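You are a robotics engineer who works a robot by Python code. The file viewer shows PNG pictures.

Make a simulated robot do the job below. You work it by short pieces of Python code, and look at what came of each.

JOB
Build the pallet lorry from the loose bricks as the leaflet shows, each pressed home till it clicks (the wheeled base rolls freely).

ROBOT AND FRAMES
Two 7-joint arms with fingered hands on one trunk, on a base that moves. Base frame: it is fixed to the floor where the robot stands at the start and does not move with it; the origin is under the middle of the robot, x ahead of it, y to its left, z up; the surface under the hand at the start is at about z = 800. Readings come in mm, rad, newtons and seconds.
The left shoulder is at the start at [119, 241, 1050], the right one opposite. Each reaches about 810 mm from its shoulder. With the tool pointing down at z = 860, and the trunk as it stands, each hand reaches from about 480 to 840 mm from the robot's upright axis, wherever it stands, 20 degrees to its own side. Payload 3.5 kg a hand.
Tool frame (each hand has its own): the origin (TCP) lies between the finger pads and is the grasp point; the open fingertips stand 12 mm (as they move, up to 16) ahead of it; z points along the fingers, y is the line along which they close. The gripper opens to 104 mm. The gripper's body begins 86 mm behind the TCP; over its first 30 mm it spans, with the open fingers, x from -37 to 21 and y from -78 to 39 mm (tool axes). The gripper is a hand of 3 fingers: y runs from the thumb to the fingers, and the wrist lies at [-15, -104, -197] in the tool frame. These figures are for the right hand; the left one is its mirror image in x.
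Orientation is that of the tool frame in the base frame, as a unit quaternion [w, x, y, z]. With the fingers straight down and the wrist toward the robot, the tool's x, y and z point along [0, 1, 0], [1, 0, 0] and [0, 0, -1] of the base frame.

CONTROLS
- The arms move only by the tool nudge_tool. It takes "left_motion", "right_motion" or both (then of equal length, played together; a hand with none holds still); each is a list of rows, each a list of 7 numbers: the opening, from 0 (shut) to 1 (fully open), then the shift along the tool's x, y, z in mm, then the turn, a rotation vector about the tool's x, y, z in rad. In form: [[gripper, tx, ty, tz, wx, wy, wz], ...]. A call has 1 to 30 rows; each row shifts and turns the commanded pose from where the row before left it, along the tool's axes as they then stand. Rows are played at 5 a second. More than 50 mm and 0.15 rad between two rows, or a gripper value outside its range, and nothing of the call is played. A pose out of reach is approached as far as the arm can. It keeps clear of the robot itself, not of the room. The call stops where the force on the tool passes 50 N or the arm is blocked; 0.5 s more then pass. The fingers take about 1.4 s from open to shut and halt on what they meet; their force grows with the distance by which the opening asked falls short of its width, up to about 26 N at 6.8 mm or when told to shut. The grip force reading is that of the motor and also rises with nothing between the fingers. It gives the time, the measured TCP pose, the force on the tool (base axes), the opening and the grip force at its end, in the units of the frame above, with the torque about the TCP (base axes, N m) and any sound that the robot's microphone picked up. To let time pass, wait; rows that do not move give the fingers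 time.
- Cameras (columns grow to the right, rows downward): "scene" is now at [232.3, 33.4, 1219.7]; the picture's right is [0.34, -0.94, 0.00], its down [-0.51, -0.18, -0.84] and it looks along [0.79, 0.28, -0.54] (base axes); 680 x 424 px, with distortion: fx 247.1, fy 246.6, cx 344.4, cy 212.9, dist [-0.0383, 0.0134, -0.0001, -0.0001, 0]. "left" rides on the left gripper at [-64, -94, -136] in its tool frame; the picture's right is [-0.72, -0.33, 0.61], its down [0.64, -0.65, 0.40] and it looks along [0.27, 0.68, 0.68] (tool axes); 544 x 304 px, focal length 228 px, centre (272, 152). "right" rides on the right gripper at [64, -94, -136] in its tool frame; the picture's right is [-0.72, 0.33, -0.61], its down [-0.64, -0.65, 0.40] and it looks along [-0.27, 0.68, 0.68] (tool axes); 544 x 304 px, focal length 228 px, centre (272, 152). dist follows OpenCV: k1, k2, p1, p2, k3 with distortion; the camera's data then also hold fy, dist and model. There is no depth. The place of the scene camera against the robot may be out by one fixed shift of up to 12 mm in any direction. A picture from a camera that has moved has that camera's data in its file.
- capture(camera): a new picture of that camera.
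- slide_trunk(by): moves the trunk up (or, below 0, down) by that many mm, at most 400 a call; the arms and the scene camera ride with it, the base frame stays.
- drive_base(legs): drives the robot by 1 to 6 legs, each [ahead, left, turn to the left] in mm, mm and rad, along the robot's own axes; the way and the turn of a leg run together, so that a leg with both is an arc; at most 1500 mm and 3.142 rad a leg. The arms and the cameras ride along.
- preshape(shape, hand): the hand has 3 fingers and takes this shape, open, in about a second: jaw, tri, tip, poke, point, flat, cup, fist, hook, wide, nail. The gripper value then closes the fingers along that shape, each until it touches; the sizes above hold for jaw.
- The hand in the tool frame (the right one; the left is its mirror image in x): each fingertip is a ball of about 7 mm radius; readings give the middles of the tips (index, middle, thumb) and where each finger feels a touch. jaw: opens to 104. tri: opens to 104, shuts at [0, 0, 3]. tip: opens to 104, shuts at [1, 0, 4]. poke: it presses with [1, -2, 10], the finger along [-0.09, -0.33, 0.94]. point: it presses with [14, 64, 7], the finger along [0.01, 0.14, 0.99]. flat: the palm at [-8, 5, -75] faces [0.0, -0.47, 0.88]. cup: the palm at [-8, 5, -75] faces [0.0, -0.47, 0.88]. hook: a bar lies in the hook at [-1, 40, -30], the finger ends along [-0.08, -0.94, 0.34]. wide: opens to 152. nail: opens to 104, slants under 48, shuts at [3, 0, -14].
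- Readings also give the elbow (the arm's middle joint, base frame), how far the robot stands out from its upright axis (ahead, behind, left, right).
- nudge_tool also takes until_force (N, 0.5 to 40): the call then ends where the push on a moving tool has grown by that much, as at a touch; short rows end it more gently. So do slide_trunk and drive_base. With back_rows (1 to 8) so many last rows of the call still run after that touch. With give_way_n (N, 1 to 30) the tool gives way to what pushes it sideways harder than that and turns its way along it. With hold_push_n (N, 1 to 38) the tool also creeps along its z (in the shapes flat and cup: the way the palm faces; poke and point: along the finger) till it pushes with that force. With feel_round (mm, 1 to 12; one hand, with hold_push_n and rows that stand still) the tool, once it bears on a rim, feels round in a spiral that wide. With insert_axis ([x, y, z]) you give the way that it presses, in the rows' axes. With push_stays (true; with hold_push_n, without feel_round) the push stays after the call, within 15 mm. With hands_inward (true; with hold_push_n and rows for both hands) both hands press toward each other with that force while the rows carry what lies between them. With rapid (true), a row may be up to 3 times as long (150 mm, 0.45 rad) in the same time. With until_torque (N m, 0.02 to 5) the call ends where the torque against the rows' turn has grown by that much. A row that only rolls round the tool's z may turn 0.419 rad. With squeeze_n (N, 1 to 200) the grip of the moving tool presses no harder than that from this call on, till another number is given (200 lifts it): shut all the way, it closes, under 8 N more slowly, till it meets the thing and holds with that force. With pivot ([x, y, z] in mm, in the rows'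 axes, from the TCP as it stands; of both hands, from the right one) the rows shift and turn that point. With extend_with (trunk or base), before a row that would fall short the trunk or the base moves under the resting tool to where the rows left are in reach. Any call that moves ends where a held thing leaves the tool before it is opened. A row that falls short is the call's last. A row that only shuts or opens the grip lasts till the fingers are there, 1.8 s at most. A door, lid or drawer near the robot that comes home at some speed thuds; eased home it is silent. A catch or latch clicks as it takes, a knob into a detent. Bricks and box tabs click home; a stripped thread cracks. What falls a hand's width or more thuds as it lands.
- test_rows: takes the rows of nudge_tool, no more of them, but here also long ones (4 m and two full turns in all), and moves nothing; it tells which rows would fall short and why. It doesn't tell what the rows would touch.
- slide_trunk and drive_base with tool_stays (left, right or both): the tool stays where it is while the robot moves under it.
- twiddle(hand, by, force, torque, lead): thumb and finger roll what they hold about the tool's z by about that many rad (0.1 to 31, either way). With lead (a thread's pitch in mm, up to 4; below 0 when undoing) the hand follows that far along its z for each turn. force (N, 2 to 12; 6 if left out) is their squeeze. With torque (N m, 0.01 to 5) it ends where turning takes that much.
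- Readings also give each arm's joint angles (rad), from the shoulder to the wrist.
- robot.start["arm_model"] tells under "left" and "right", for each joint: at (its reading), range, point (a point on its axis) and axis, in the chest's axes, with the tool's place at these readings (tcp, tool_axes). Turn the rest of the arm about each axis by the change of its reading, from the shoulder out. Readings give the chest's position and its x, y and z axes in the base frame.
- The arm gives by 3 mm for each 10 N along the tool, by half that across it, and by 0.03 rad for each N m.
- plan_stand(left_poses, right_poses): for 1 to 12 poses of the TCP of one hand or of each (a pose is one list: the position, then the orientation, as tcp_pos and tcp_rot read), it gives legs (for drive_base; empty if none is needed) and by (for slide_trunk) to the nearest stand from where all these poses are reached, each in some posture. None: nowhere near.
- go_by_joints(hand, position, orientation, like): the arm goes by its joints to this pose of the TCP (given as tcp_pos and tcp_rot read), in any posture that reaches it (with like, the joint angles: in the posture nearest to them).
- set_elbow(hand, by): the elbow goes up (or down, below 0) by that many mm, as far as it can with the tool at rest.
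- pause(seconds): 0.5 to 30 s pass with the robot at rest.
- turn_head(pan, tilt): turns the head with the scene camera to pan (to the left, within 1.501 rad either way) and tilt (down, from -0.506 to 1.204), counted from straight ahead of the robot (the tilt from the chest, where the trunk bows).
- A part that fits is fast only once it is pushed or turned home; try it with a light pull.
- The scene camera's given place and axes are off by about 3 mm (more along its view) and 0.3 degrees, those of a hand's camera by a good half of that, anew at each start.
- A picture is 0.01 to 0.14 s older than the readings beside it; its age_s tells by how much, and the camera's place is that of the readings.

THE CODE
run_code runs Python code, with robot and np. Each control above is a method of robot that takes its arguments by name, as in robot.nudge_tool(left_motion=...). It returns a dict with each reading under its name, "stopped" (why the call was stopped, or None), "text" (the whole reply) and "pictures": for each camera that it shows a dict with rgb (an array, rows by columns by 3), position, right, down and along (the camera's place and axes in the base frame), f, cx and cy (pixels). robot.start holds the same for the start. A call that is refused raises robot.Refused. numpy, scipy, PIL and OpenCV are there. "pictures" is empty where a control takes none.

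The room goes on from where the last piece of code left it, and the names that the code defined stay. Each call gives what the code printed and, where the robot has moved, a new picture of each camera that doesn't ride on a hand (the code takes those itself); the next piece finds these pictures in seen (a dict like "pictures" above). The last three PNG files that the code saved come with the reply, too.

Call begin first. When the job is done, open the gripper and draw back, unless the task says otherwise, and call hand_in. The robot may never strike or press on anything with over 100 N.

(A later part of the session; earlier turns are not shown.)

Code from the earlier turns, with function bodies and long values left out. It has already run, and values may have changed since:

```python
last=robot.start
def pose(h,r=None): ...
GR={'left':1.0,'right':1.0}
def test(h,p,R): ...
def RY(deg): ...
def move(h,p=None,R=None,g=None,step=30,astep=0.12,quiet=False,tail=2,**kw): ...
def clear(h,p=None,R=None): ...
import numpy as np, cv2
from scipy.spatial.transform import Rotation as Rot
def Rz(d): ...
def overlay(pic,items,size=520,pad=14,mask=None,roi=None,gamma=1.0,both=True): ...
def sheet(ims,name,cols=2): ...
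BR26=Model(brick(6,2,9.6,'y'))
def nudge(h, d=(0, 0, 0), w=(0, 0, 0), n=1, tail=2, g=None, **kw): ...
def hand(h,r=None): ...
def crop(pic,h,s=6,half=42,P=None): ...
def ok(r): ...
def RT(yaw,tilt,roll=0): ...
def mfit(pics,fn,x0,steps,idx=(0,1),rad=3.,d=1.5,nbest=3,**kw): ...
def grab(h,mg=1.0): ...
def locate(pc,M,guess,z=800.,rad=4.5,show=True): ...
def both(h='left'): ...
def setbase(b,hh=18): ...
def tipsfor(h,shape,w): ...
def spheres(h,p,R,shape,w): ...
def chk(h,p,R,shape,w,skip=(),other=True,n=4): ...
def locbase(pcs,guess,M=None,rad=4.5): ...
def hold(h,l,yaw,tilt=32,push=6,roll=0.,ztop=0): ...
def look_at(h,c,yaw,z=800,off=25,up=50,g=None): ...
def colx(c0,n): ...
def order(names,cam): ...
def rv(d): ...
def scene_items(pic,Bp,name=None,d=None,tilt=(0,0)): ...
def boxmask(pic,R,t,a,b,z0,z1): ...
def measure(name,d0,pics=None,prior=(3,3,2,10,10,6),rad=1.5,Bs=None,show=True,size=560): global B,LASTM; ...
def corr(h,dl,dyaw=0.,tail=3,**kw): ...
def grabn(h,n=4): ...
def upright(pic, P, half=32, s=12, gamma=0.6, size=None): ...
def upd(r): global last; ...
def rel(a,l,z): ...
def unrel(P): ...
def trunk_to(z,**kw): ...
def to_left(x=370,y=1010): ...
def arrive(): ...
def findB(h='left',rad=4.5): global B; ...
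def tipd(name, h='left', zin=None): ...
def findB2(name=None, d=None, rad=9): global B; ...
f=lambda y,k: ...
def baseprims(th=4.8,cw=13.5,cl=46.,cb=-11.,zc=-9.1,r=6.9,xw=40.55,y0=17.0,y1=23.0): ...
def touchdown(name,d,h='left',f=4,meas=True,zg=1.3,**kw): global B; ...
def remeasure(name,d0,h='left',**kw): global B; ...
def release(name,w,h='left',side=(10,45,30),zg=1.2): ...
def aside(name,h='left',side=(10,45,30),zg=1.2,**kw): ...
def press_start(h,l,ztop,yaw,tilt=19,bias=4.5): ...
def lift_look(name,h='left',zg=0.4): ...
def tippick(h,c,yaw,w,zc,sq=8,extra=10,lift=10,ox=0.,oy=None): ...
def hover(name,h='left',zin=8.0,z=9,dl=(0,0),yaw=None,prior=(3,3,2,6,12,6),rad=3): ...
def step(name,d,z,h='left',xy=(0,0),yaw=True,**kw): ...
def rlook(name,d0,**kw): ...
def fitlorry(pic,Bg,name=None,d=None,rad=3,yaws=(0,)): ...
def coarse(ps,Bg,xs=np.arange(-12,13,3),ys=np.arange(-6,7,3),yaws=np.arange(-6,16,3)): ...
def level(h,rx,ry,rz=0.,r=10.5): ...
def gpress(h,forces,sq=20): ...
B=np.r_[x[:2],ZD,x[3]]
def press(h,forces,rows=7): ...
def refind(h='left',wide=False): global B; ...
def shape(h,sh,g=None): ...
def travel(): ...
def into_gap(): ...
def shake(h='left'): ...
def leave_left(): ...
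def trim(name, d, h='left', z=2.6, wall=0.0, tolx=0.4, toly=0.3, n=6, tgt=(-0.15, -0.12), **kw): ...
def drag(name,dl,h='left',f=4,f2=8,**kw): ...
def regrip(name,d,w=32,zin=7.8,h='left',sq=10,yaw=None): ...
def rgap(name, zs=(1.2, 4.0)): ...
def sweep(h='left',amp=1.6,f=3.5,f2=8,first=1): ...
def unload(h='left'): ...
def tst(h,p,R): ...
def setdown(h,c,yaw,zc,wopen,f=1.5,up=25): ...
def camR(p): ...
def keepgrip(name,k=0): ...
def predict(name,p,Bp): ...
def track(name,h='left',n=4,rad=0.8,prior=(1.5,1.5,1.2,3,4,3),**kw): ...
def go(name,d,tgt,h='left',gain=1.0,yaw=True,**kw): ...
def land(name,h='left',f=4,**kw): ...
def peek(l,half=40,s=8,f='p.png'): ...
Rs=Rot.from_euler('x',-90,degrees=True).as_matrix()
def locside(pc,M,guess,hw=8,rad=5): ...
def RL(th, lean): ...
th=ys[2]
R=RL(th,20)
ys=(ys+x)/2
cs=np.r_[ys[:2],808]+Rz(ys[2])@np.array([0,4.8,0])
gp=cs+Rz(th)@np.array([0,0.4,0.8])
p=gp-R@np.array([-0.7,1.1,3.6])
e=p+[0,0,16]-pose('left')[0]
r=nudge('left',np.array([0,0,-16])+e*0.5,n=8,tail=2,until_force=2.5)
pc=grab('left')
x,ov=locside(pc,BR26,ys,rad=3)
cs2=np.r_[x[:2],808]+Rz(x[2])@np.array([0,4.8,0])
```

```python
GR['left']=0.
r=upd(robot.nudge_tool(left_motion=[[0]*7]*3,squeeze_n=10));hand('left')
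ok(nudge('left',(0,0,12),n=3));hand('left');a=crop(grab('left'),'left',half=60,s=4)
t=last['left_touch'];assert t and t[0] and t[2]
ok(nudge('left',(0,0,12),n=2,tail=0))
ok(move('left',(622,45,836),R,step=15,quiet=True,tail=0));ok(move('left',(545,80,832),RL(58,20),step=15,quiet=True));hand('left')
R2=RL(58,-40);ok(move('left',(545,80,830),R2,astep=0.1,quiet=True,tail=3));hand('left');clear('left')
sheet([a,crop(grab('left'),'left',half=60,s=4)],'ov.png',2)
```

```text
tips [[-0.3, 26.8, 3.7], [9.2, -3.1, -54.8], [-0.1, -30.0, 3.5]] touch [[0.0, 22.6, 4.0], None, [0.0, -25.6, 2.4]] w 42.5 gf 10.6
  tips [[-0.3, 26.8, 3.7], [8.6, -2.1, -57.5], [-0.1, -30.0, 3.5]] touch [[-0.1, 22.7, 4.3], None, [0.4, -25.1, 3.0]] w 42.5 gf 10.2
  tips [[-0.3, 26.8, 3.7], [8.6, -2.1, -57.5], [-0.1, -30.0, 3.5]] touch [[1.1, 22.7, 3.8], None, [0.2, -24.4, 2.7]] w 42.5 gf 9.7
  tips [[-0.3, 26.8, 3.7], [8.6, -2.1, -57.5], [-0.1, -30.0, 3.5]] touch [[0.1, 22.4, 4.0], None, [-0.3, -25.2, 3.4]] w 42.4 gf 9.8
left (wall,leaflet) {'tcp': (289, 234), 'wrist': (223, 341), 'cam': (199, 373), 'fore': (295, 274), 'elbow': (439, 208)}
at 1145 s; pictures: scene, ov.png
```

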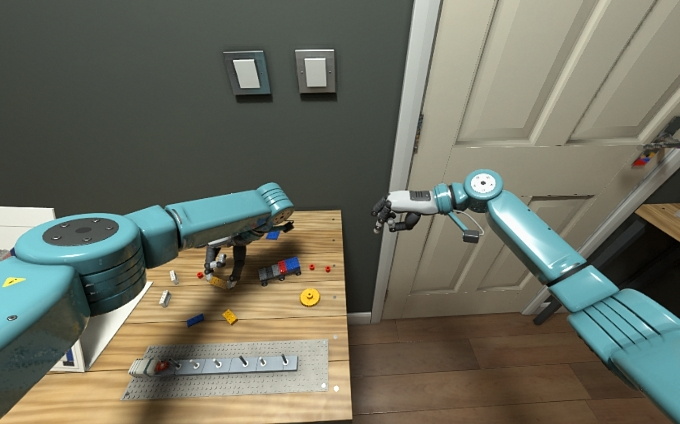

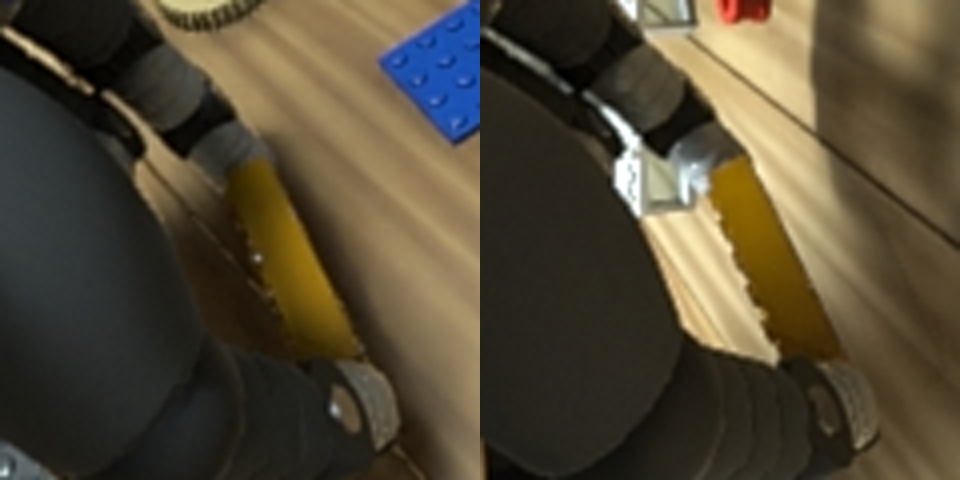

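```python
ok(nudge('left',(0,0,-12),n=3,tail=1))
r=nudge('left',(0,0,-12),n=12,tail=0,until_force=2);print(r['left_tcp_pos'],r['stopped']);hand('left')
assert r['left_tcp_pos'][2]<815
nudge('left',(0,0,0),g=60/104,tail=2)
ok(nudge('left',(0,0,35),n=4,tail=0))
pc=look_at('left',(545,80),-32,up=45,off=20,g=26/104)
x,ov=locate(pc,BR26,[545,80,58]);sheet([ov],'ov.png',1);print(last['left_elbow'])
```

```text
[545.0, 79.2, 813.6] stopped in row 8 (left hand): the force on the tool changed by as much as was asked; the commanded pose now lies on the row's line, as far along as the tool got
  tips [[-0.3, 26.8, 3.7], [8.6, -2.1, -57.5], [-0.1, -30.0, 3.5]] touch [[0.9, 23.2, 3.7], None, [-0.3, -25.4, 3.3]] w 42.0 gf 10.1
left (wall,leaflet) {'tcp': (281, 218), 'wrist': (371, 117), 'cam': (392, 193), 'fore': (439, 127), 'elbow': (575, 268)}
loc [546.26  78.33  57.52] [0.03 0.04 0.12] [0.409]
[303.4, 362.9, 1143.1]
at 1155 s; pictures: scene, ov.png
```

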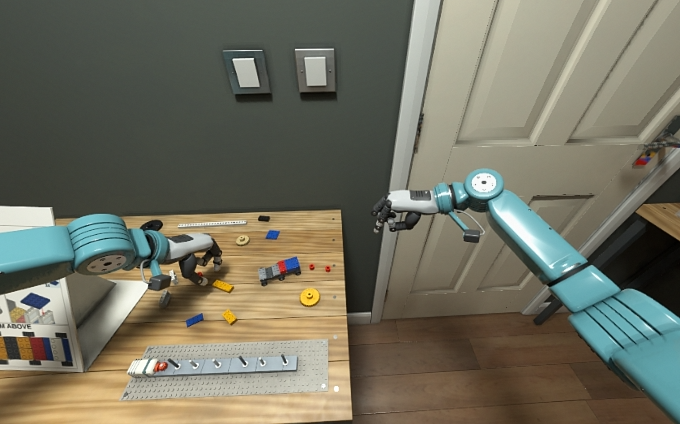

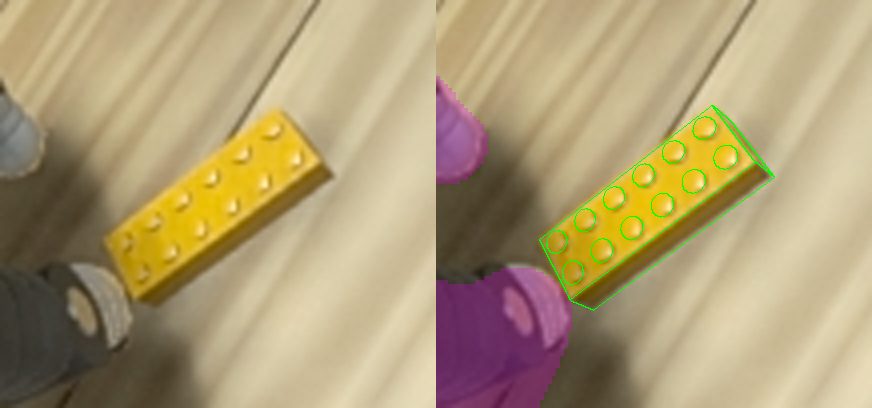

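```python
upd(robot.set_elbow(hand='left',by=-110.));print(last['left_elbow']);clear('left')
def floorpick(h,c,yaw,w,sq=10,extra=10,lift=12,ox=-0.5,oy=None,zf=800.):
    if oy is None: oy=1.5 if h=='left' else 0.
    R=RY(yaw);p=np.array([c[0],c[1],zf+11.8])-R@np.array([ox,-0.4+oy,0])
    ok(move(h,p+[0,0,32],R,g=(w+extra)/104,quiet=True,tail=3))
    ok(move(h,p+[0,0,14],R,quiet=True,tail=3,step=10));e1=p+[0,0,14]-pose(h)[0];e1[2]=0
    r=nudge(h,np.array([0,0,-10])+e1*0.5,n=5,tail=1,until_force=3)
    if r['stopped']: raise Exception('touched on the way down')
    r=nudge(h,(0,0,-9),n=12,tail=0,until_force=2.5);print('floor',r[h+'_tcp_pos'],r['stopped'] is not None,'want',p);hand(h)
    if r[h+'_tcp_pos'][2]>p[2]+3: raise Exception('touched high')
    GR[h]=0.
    r=upd(robot.nudge_tool(**{h+'_motion':[[0,0,0,0,0,0,0]]*3},squeeze_n=sq));print('shut',r[h+'_tcp_pos'],r[h+'_ft_force'],r['stopped']);hand(h)
    if lift: r=nudge(h,(0,0,lift),n=max(1,int(lift/5)));print('lift',r[h+'_tcp_pos'],r['stopped']);hand(h)
    return r
ye1=x.copy();th=ye1[2]-90
m=chk('left',(*ye1[:2],811.7),RY(th),'tip',26);assert m>2
floorpick('left',ye1[:2],th,16,sq=8)
shake();clear('left')
```

```text
[275.3, 357.7, 1042.3]
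left (wall,leaflet) {'tcp': (281, 218), 'wrist': (371, 118), 'cam': (392, 193), 'fore': (448, 122), 'elbow': (602, 240)}
chk left [(36.9, 'bplate'), (44.3, 'y24'), (55.8, 'wheels'), (56.1, 'base')]
floor [545.7, 79.5, 813.3] True want [545.6   79.34 811.8 ]
  tips [[-0.6, 20.7, 3.9], [9.5, -3.8, -46.6], [-0.4, -21.3, 2.6]] touch [[-3.2, 22.8, 12.3], None, None] w 26.3 gf 0.1
shut [547.1, 79.5, 812.9] [0.4, -0.5, -0.1] None
  tips [[-0.6, 11.3, 3.1], [7.7, -3.0, -55.0], [-0.1, -14.9, 2.1]] touch [[-1.2, 7.2, 4.1], None, [-0.1, -8.2, 3.3]] w 14.3 gf 7.7
lift [545.9, 80.5, 824.1] None
  tips [[-0.6, 11.3, 3.1], [8.4, -2.0, -59.3], [-0.1, -14.9, 2.1]] touch [[-1.3, 7.0, 4.3], None, [-0.4, -8.4, 2.7]] w 14.3 gf 8.7
None
  tips [[-0.7, 12.4, 3.9], [8.2, -3.1, -58.7], [-0.4, -14.1, 3.0]] touch [[-1.1, 6.4, 4.0], None, [-0.8, -9.6, 4.0]] w 11.7 gf 7.9
left (wall,leaflet) {'tcp': (288, 236), 'wrist': (378, 136), 'cam': (400, 213), 'fore': (453, 126), 'elbow': (601, 231)}
at 1174 s; pictures: scene, ov.png
```

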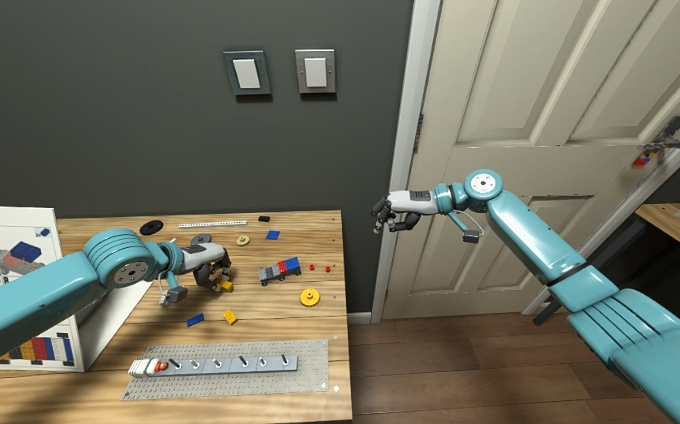

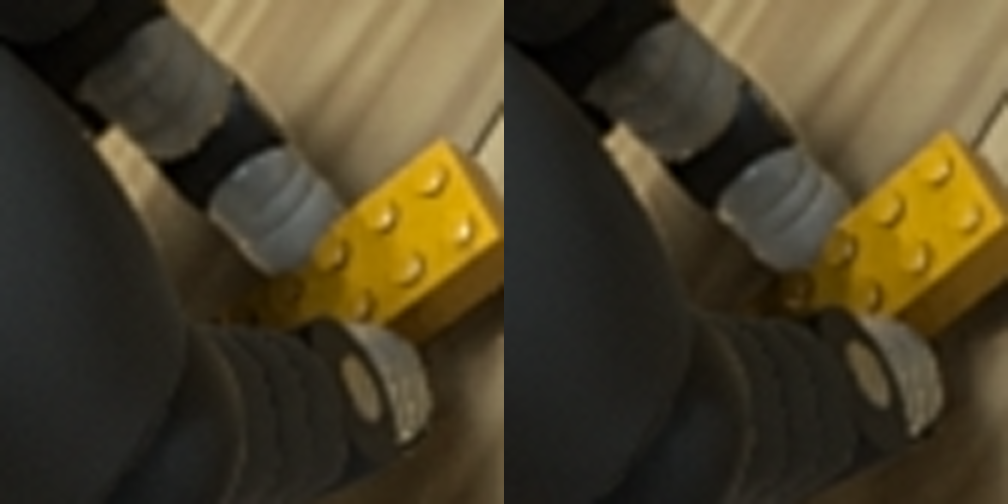

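```python
ok(nudge('left',(0,0,22),n=3,tail=0))
ok(move('left',(555,20,850),RY(B[3]-90),step=15,astep=0.1,quiet=True));hand('left');clear('left');print(last['left_elbow'])
Ro=RT(66,32);po=np.array([585,-112,856.])
chk('right',po,Ro,'poke',0)
ok(move('right',po+[-10,-45,15],Ro,quiet=True));ok(move('right',po,Ro,quiet=True,step=12))
setbase(B)
d=hover('yelB',zin=8.3,z=9,dl=(4,0));keepgrip('yelB')
```

```text
tips [[-0.7, 12.4, 3.9], [8.2, -3.1, -58.7], [-0.4, -14.1, 3.0]] touch [[-1.0, 7.3, 4.8], None, [-1.5, -9.0, 3.7]] w 11.6 gf 7.8
left (wall,leaflet) {'tcp': (271, 286), 'wrist': (374, 264), 'cam': (339, 335), 'fore': (428, 207), 'elbow': (536, 165)}
[325.1, 259.8, 986.4]
chk right [(30.6, 'base'), (34.4, 'wheels'), (41.6, 'bush1'), (54.9, 'bush2')]
chk left [(61.1, 'otherhand'), (79.6, 'ygear'), (96.0, 'beige'), (96.9, 'bush1')]
  tips [[-0.7, 12.4, 3.9], [8.2, -3.1, -58.7], [-0.4, -14.1, 3.0]] touch [[-0.5, 7.1, 4.1], None, [-0.8, -9.2, 2.5]] w 12.8 gf 8.4
  lorry by left [561.68 -52.15 815.9   99.55] [0.04 0.02 0.07 0.04] [0.507]
  lorry by right [560.76 -49.9  815.89  99.51] [0.07 0.11 0.07 0.07] [0.441]
  part yelB d [ 3.99 -1.09  8.53  3.28  1.57  0.77] sd [0.14 0.17 0.17 0.84 0.55 0.47] [0.65, 0.376]
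at 1182 s; pictures: scene, ov.png
```

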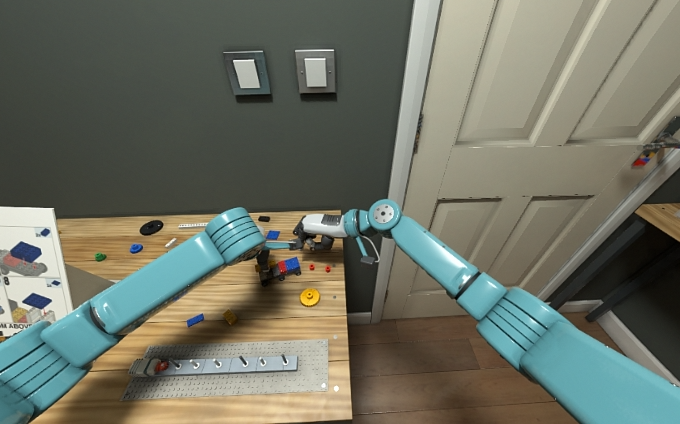

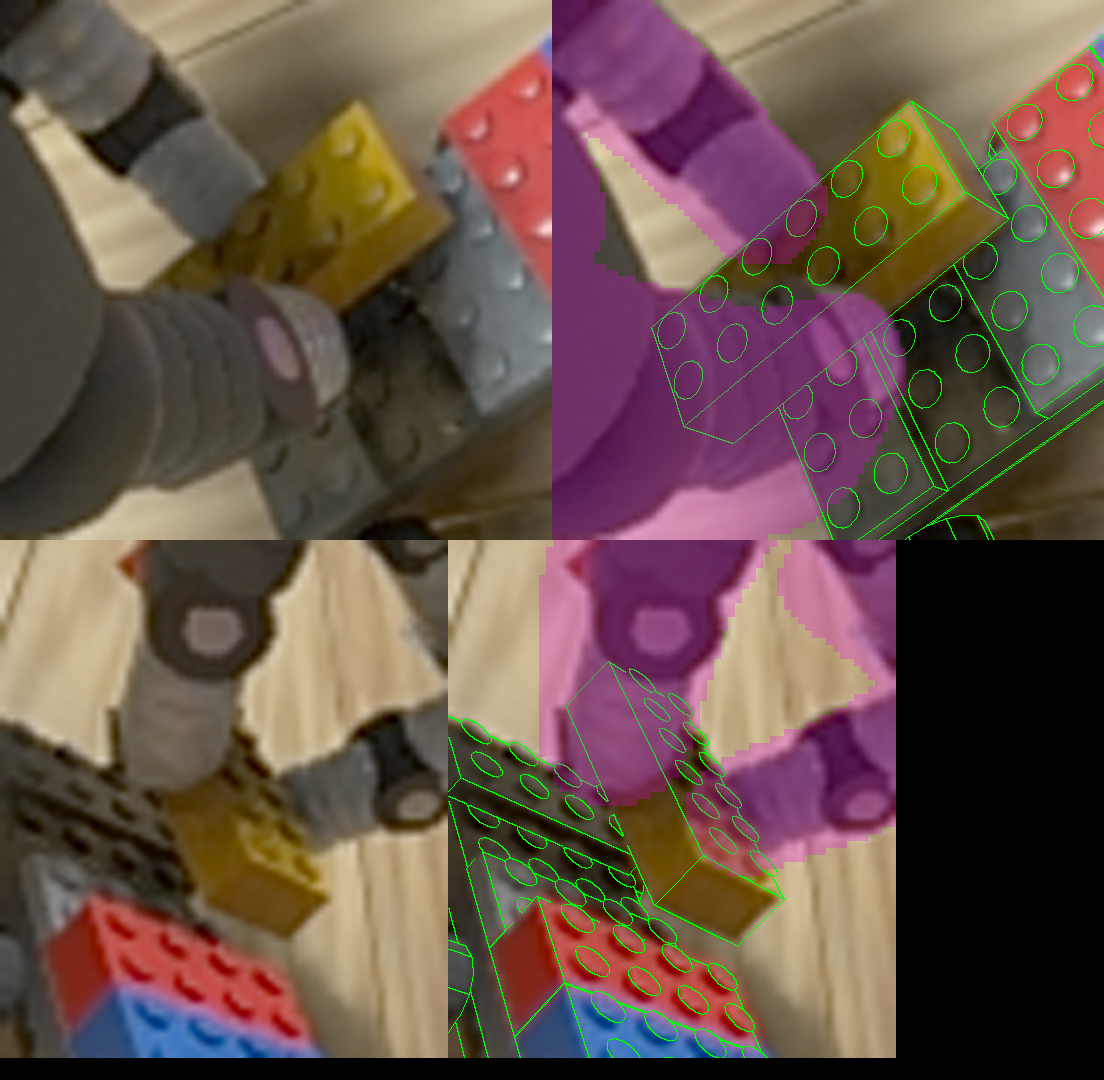

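```python
d=go('yelB',d,(1.5,0,3.4));keepgrip('yelB')
peek((20,-8,10),35,10)
```

```text
[563.3, -22.6, 834.9] [-0.1, -0.1, -0.1] None
  lorry by left [560.67 -51.87 815.42  99.55] [0.51]
  lorry by right [560.81 -49.85 815.77  99.52] [0.433]
  by grip [2.29 0.22 2.38 3.34 1.68 0.79]
  part yelB d [2.36 0.42 2.61 3.59 0.74 1.61] sd [0.14 0.21 0.21 0.87 0.55 0.46] [0.615, 0.356]
at 1184 s; pictures: scene, ov.png, p.png
```

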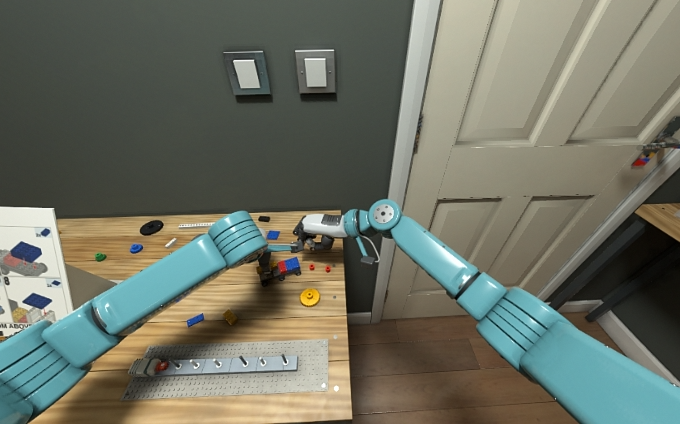

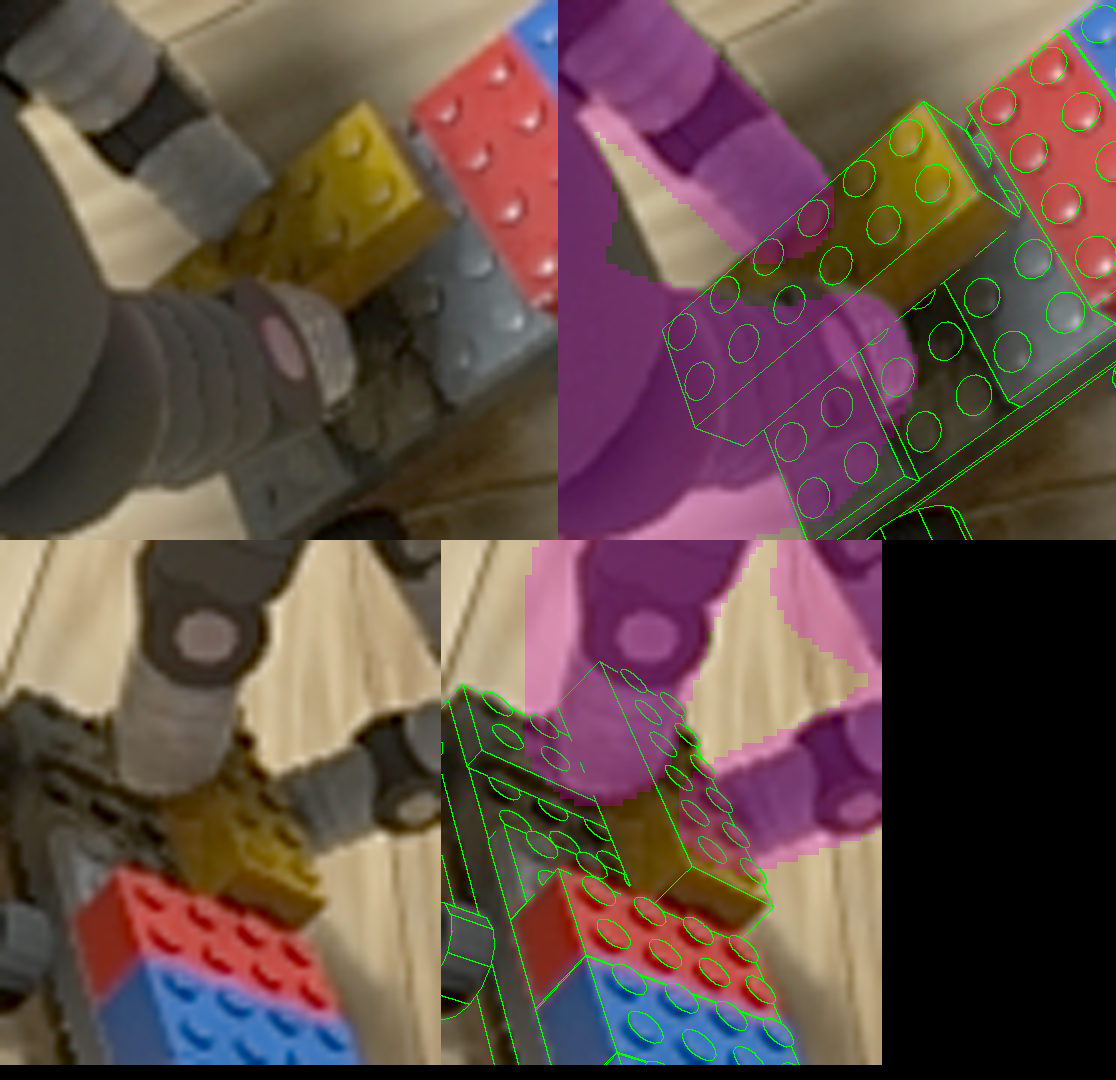

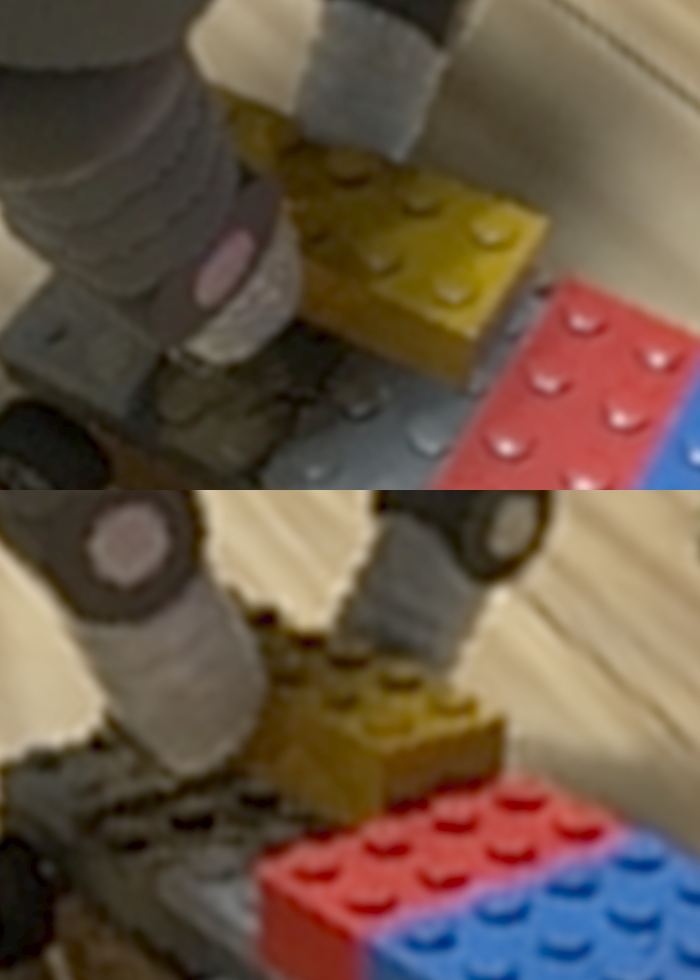

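```python
level('left',-2.2,0,-1.1,r=12)
r=corr('left',(-3.2,-0.2,0.3),n=4,until_force=3);print(r['left_tcp_pos'],r['left_ft_force'],r['stopped'])
d=track('yelB')
```

```text
[564.6, -26.5, 834.7] [0.1, -0.9, -0.5] None
  lorry by left [561.38 -53.76 815.74  99.51] [0.498]
  lorry by right [561.06 -51.25 815.88  99.45] [0.461]
  by grip [-0.27  0.05  2.77  1.31  0.89  0.36]
  part yelB d [-0.33 -0.64  2.16 -1.23  1.91 -0.17] sd [0.16 0.22 0.2  0.76 0.55 0.53] [0.645, 0.349]
at 1187 s; pictures: scene, ov.png
```

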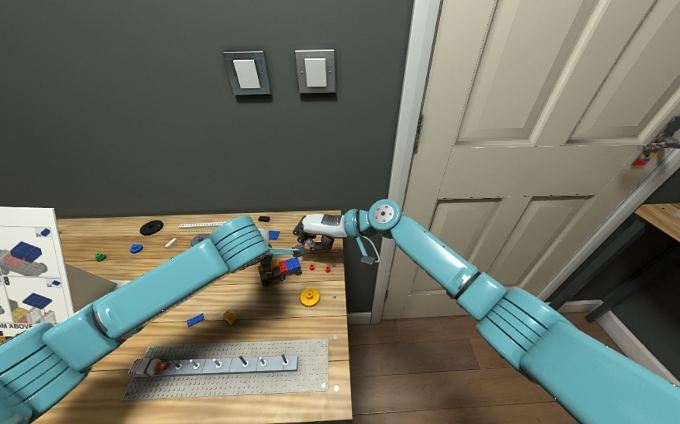

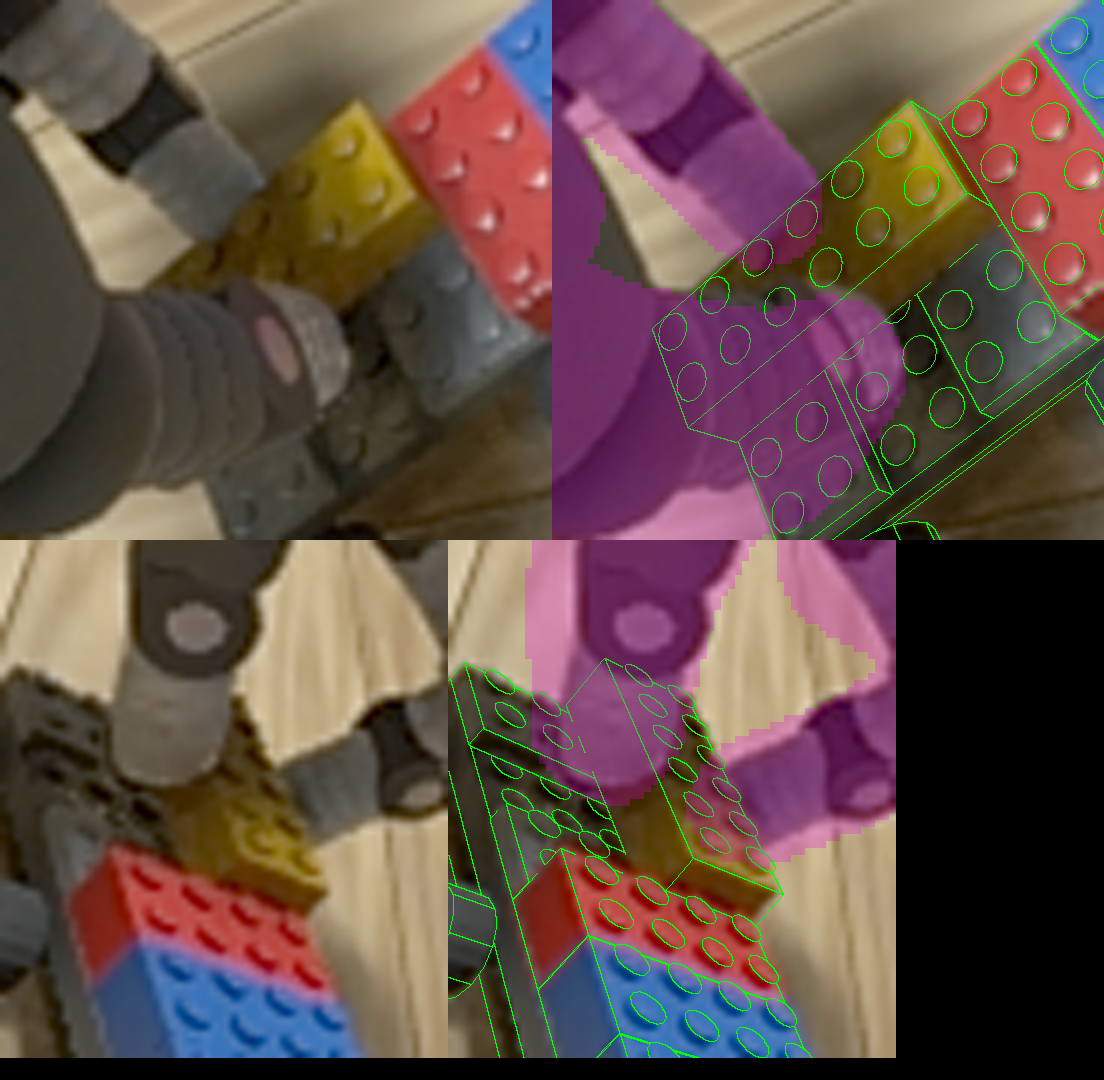

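```python
r=corr('left',(-0.3,0.25,0),tail=0)
d=land('yelB',f=3.5)
```

```text
touch [565.4, -26.0, 832.6] [-0.1, 0.4, 1.3] True
push [565.5, -26.3, 832.1] [-0.1, 0.1, 4.0] None
  tips [[-0.7, 12.4, 3.9], [8.2, -3.1, -58.7], [-1.5, -14.3, 1.9]] touch [[-1.2, 5.8, 4.0], None, [-1.1, -7.5, 2.7]] w 12.5 gf 7.8
  lorry by left [561.34 -53.12 815.45  99.56] [0.49]
  lorry by right [561.22 -51.96 815.8   99.51] [0.484]
  by grip [-0.39 -0.98  1.02  1.29  0.88  0.4 ]
  part yelB d [-0.4  -1.78  1.06  0.36  1.13 -0.55] sd [0.17 0.23 0.22 0.78 0.58 0.53] [0.594, 0.34]
at 1190 s; pictures: scene, ov.png
```

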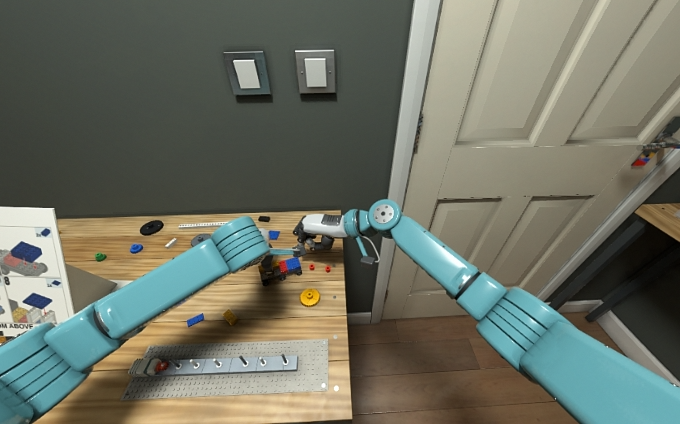

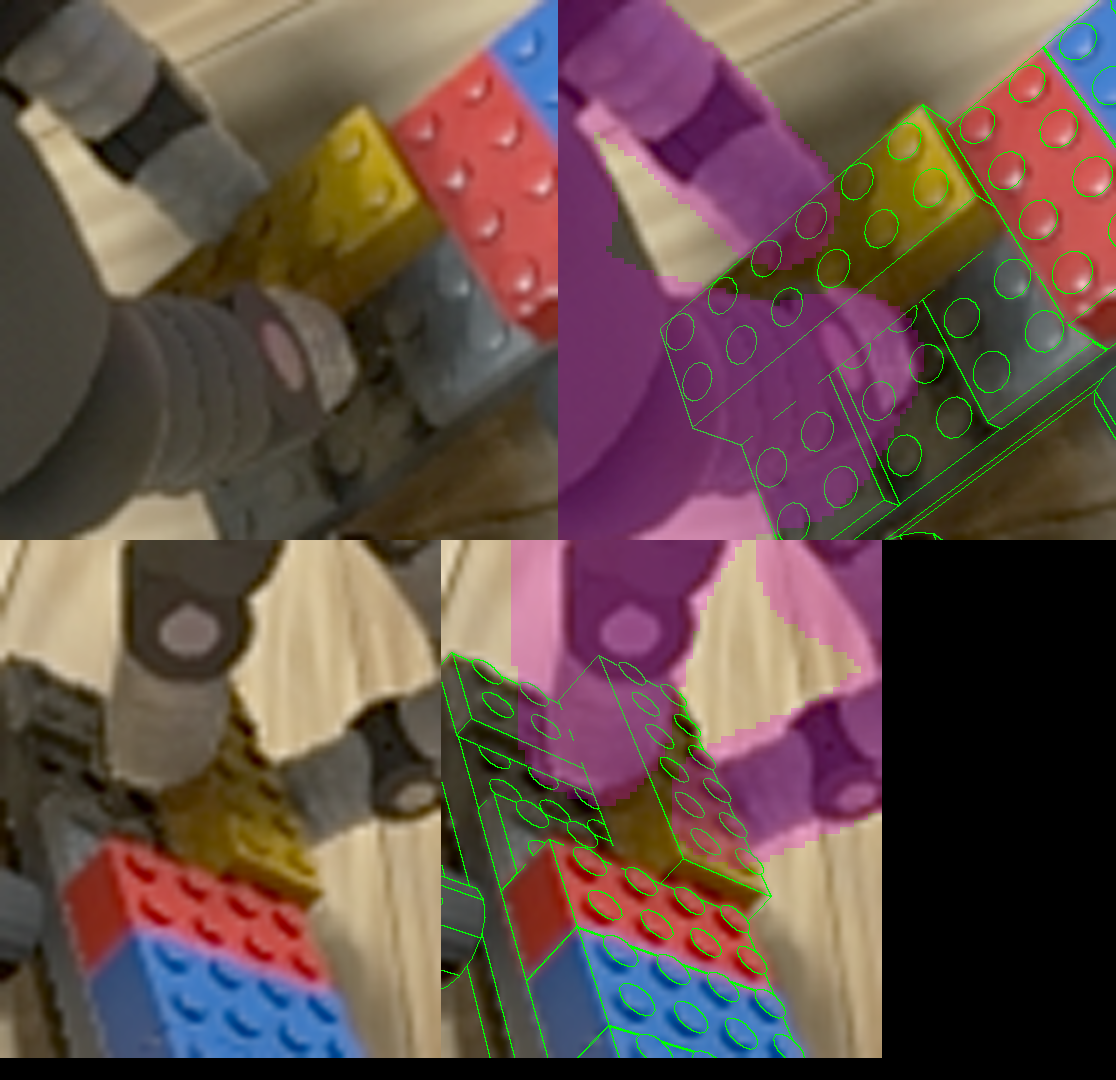

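```python
def drag(name,dl,h='left',f=3.5,n=5,dyaw=0.,**kw):
    r=nudge(h,Rz(B[3])@np.array([dl[0],dl[1],0]),w=(0,0,np.radians(dyaw)),n=n,tail=2,hold_push_n=f);print('drag',r[h+'_tcp_pos'],r[h+'_ft_force'],r['stopped'])
    hand(h);kw.setdefault('rad',1.2);return track(name,h,**kw)
d=drag('yelB',(-0.2,2.2))
```

```text
drag [563.4, -27.0, 833.2] [1.7, 0.4, 1.7] None
  tips [[-0.7, 12.4, 3.9], [8.2, -3.1, -58.7], [-1.5, -14.3, 1.9]] touch [[-1.3, 7.5, 4.2], None, [-0.4, -8.8, 2.2]] w 13.0 gf 8.5
  lorry by left [561.74 -52.85 815.74  99.23] [0.485]
  lorry by right [561.22 -51.04 815.74  99.16] [0.488]
  by grip [-0.35  1.01  0.85  1.23  0.84  0.73]
  part yelB d [-0.18  0.04  1.16  0.91  0.2   0.85] sd [0.16 0.22 0.22 0.8  0.6  0.52] [0.598, 0.346]
at 1192 s; pictures: scene, ov.png
```

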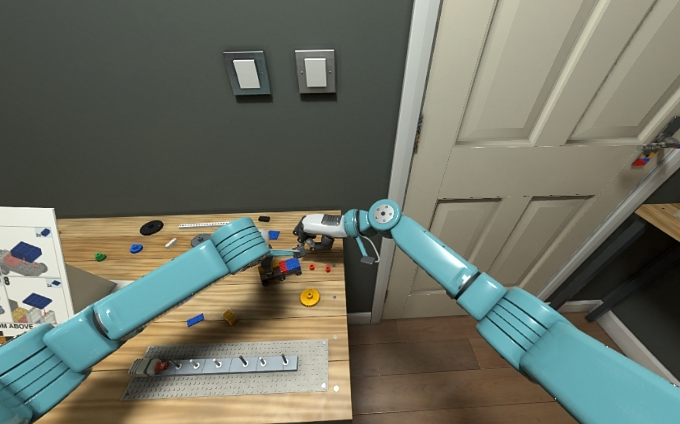

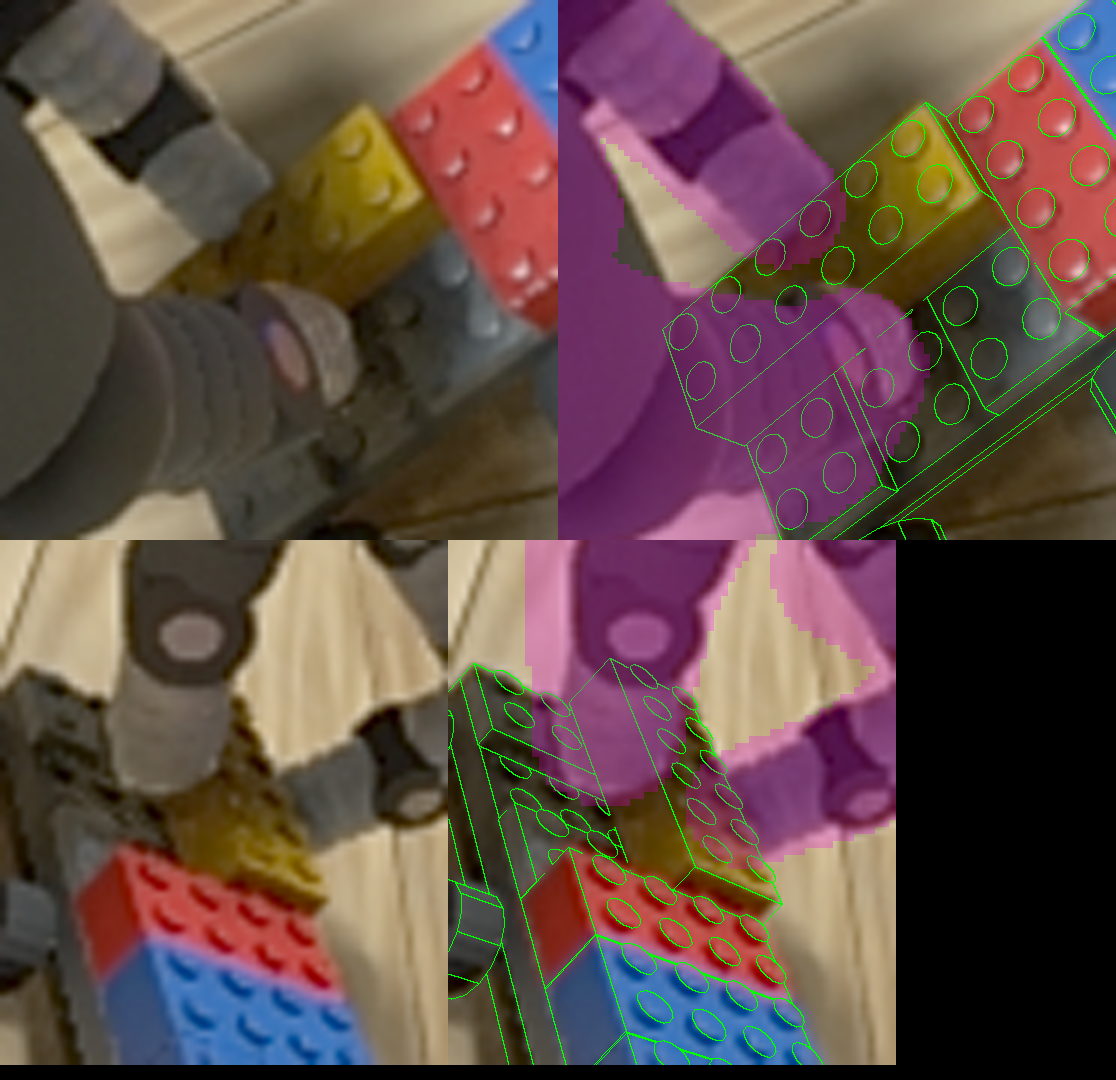

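```python
r=upd(robot.nudge_tool(left_motion=[[0,0,0,0,0,0,0]]*5,hold_push_n=6));print(r['left_tcp_pos'],r['left_ft_force'])
unload();d=release('yelB',27,side=(10,50,32))
```

```text
[564.5, -27.3, 831.9] [0.2, -0.2, 6.2]
  tips [[-0.2, 21.1, 4.2], [9.0, -4.6, -48.7], [0.1, -21.5, 3.4]] touch None w 30.0 gf 0.0
  lorry by left [559.05 -52.91 816.43  99.29] [0.03 0.01 0.06 0.03] [0.541]
  lorry by right [559.29 -50.72 815.87  99.19] [0.07 0.12 0.08 0.05] [0.475]
  part yelB d [ 0.03 -0.33  1.43 -0.46 -0.18 -0.22] sd [0.04 0.05 0.05 0.25 0.17 0.12] [0.519, 0.385]
at 1200 s; pictures: scene, ov.png
```

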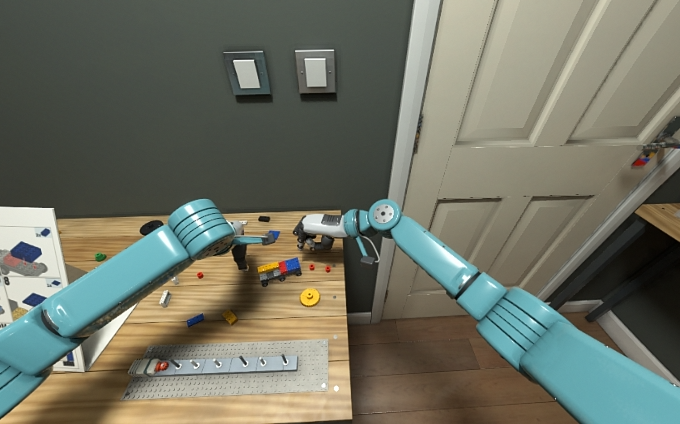

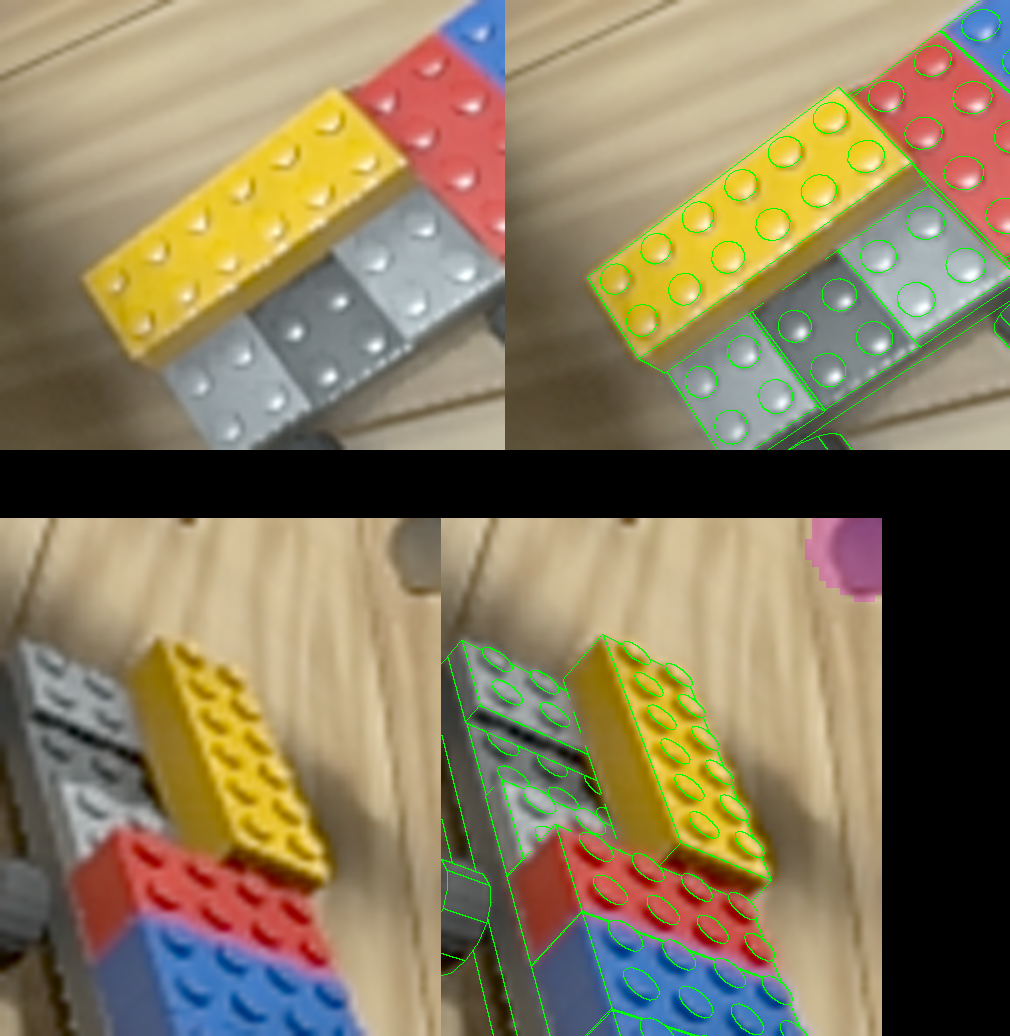

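```python
shape('left','poke');GR['left']=0.
ok(nudge('left',(0,0,0),g=0.,tail=3));hand('left')
press_start('left',(24,-7.5),12.8+1.4+1.7,B[3]-90)
peek((24,-8,12),35,10)
```

```text
tips [[-2.5, 1.7, 2.6], [8.6, -2.9, -46.9], [-6.5, -3.5, -40.3]] touch None w 0.1 gf 0.0
chk left [(66.1, 'ygear'), (68.0, 'otherhand'), (85.1, 'motor'), (88.3, 'bush1')]
touch [556.4, -25.6, 840.5] True
  tips [[-1.8, -0.6, 3.7], [8.6, -2.9, -46.9], [-6.5, -3.5, -40.3]] touch [[-2.0, -2.1, 8.9], None, None] w 0.1 gf 0.1
at 1208 s; pictures: scene, p.png
```

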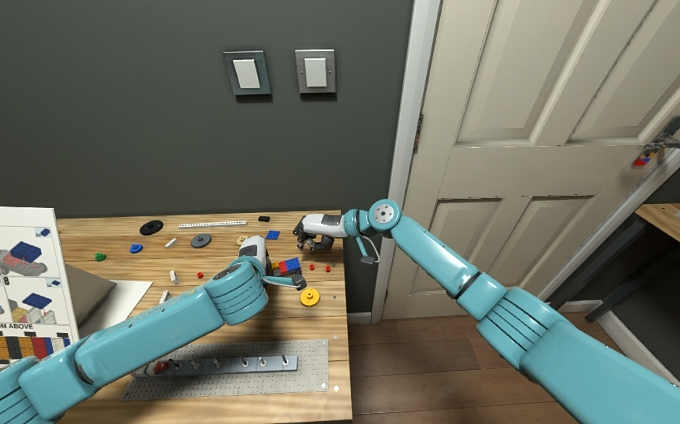

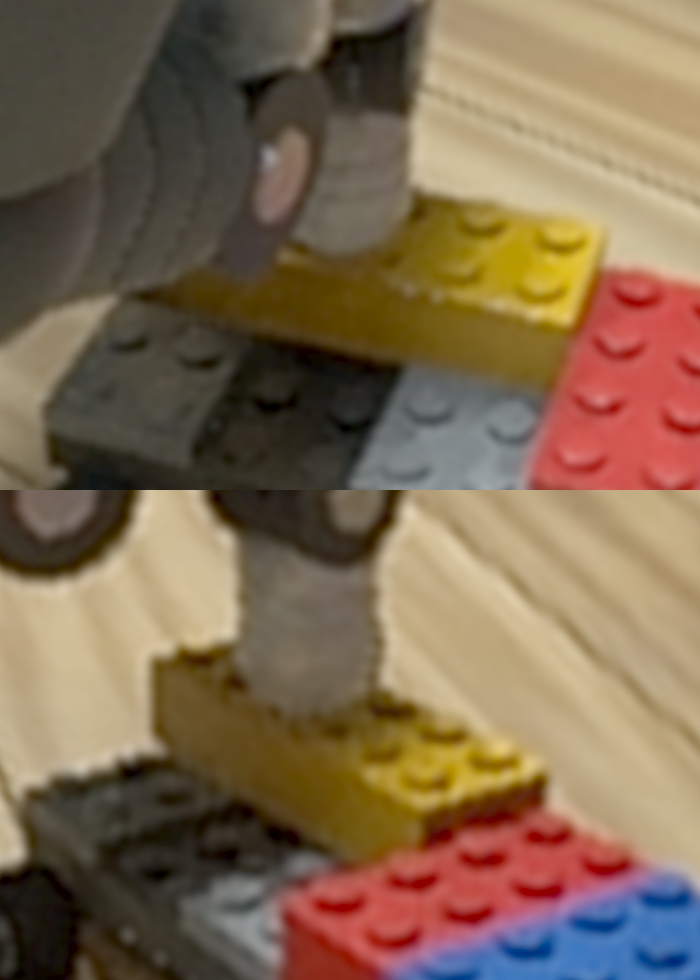

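```python
def reseat(h,dl,up=4):
    ok(nudge(h,(0,0,up),n=2,tail=0));ok(corr(h,(dl[0],dl[1],0),n=1,tail=2))
    r=nudge(h,(0,0,-up-4),n=int(up+4),tail=0,until_force=2);print('touch',r[h+'_tcp_pos'],r['stopped'] is not None);hand(h)
reseat('left',(0,-2.2))
peek((24,-8,12),35,10,'p0.png')
ck=press('left',[6,12,18,23,27,31],rows=5);print(ck)
peek((24,-8,12),35,10)
d=lift_look('yelB',zg=0.4)
```

```text
touch [559.4, -24.2, 840.7] True
  tips [[-1.4, -1.1, 3.6], [8.6, -2.9, -46.9], [-6.5, -3.5, -40.3]] touch None w 0.1 gf 0.0
6 [560.0, -25.1, 839.7] [-0.7, 0.3, 6.6] [-2.5, 1.5, 3.4] None
12 [561.1, -27.3, 839.4] [1.2, 0.0, 11.8] [-2.0, 2.1, 3.5] None
18 [560.5, -26.7, 839.7] [-0.4, -0.4, 17.5] [-2.3, 1.3, 2.6] None
23 [561.5, -26.8, 839.6] [-1.0, -0.1, 24.9] [-2.2, 0.4, 3.0] None
27 [561.0, -27.1, 839.3] [-1.0, -0.2, 27.2] [-2.2, 0.4, 3.0] None
31 [561.5, -27.4, 837.9] [-0.8, 0.4, 29.8] [-2.2, 0.4, 3.0] None
False
  lorry by left [558.53 -52.15 815.78  99.12] [0.03 0.01 0.07 0.03] [0.525]
  lorry by right [558.67 -49.69 815.99  99.01] [0.07 0.12 0.08 0.05] [0.495]
  part yelB d [ 0.12 -0.12  0.86  5.7  -0.51  0.13] sd [0.04 0.05 0.06 0.26 0.18 0.14] [0.502, 0.381]
at 1224 s; pictures: scene, p0.png, p.png, ov.png
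```

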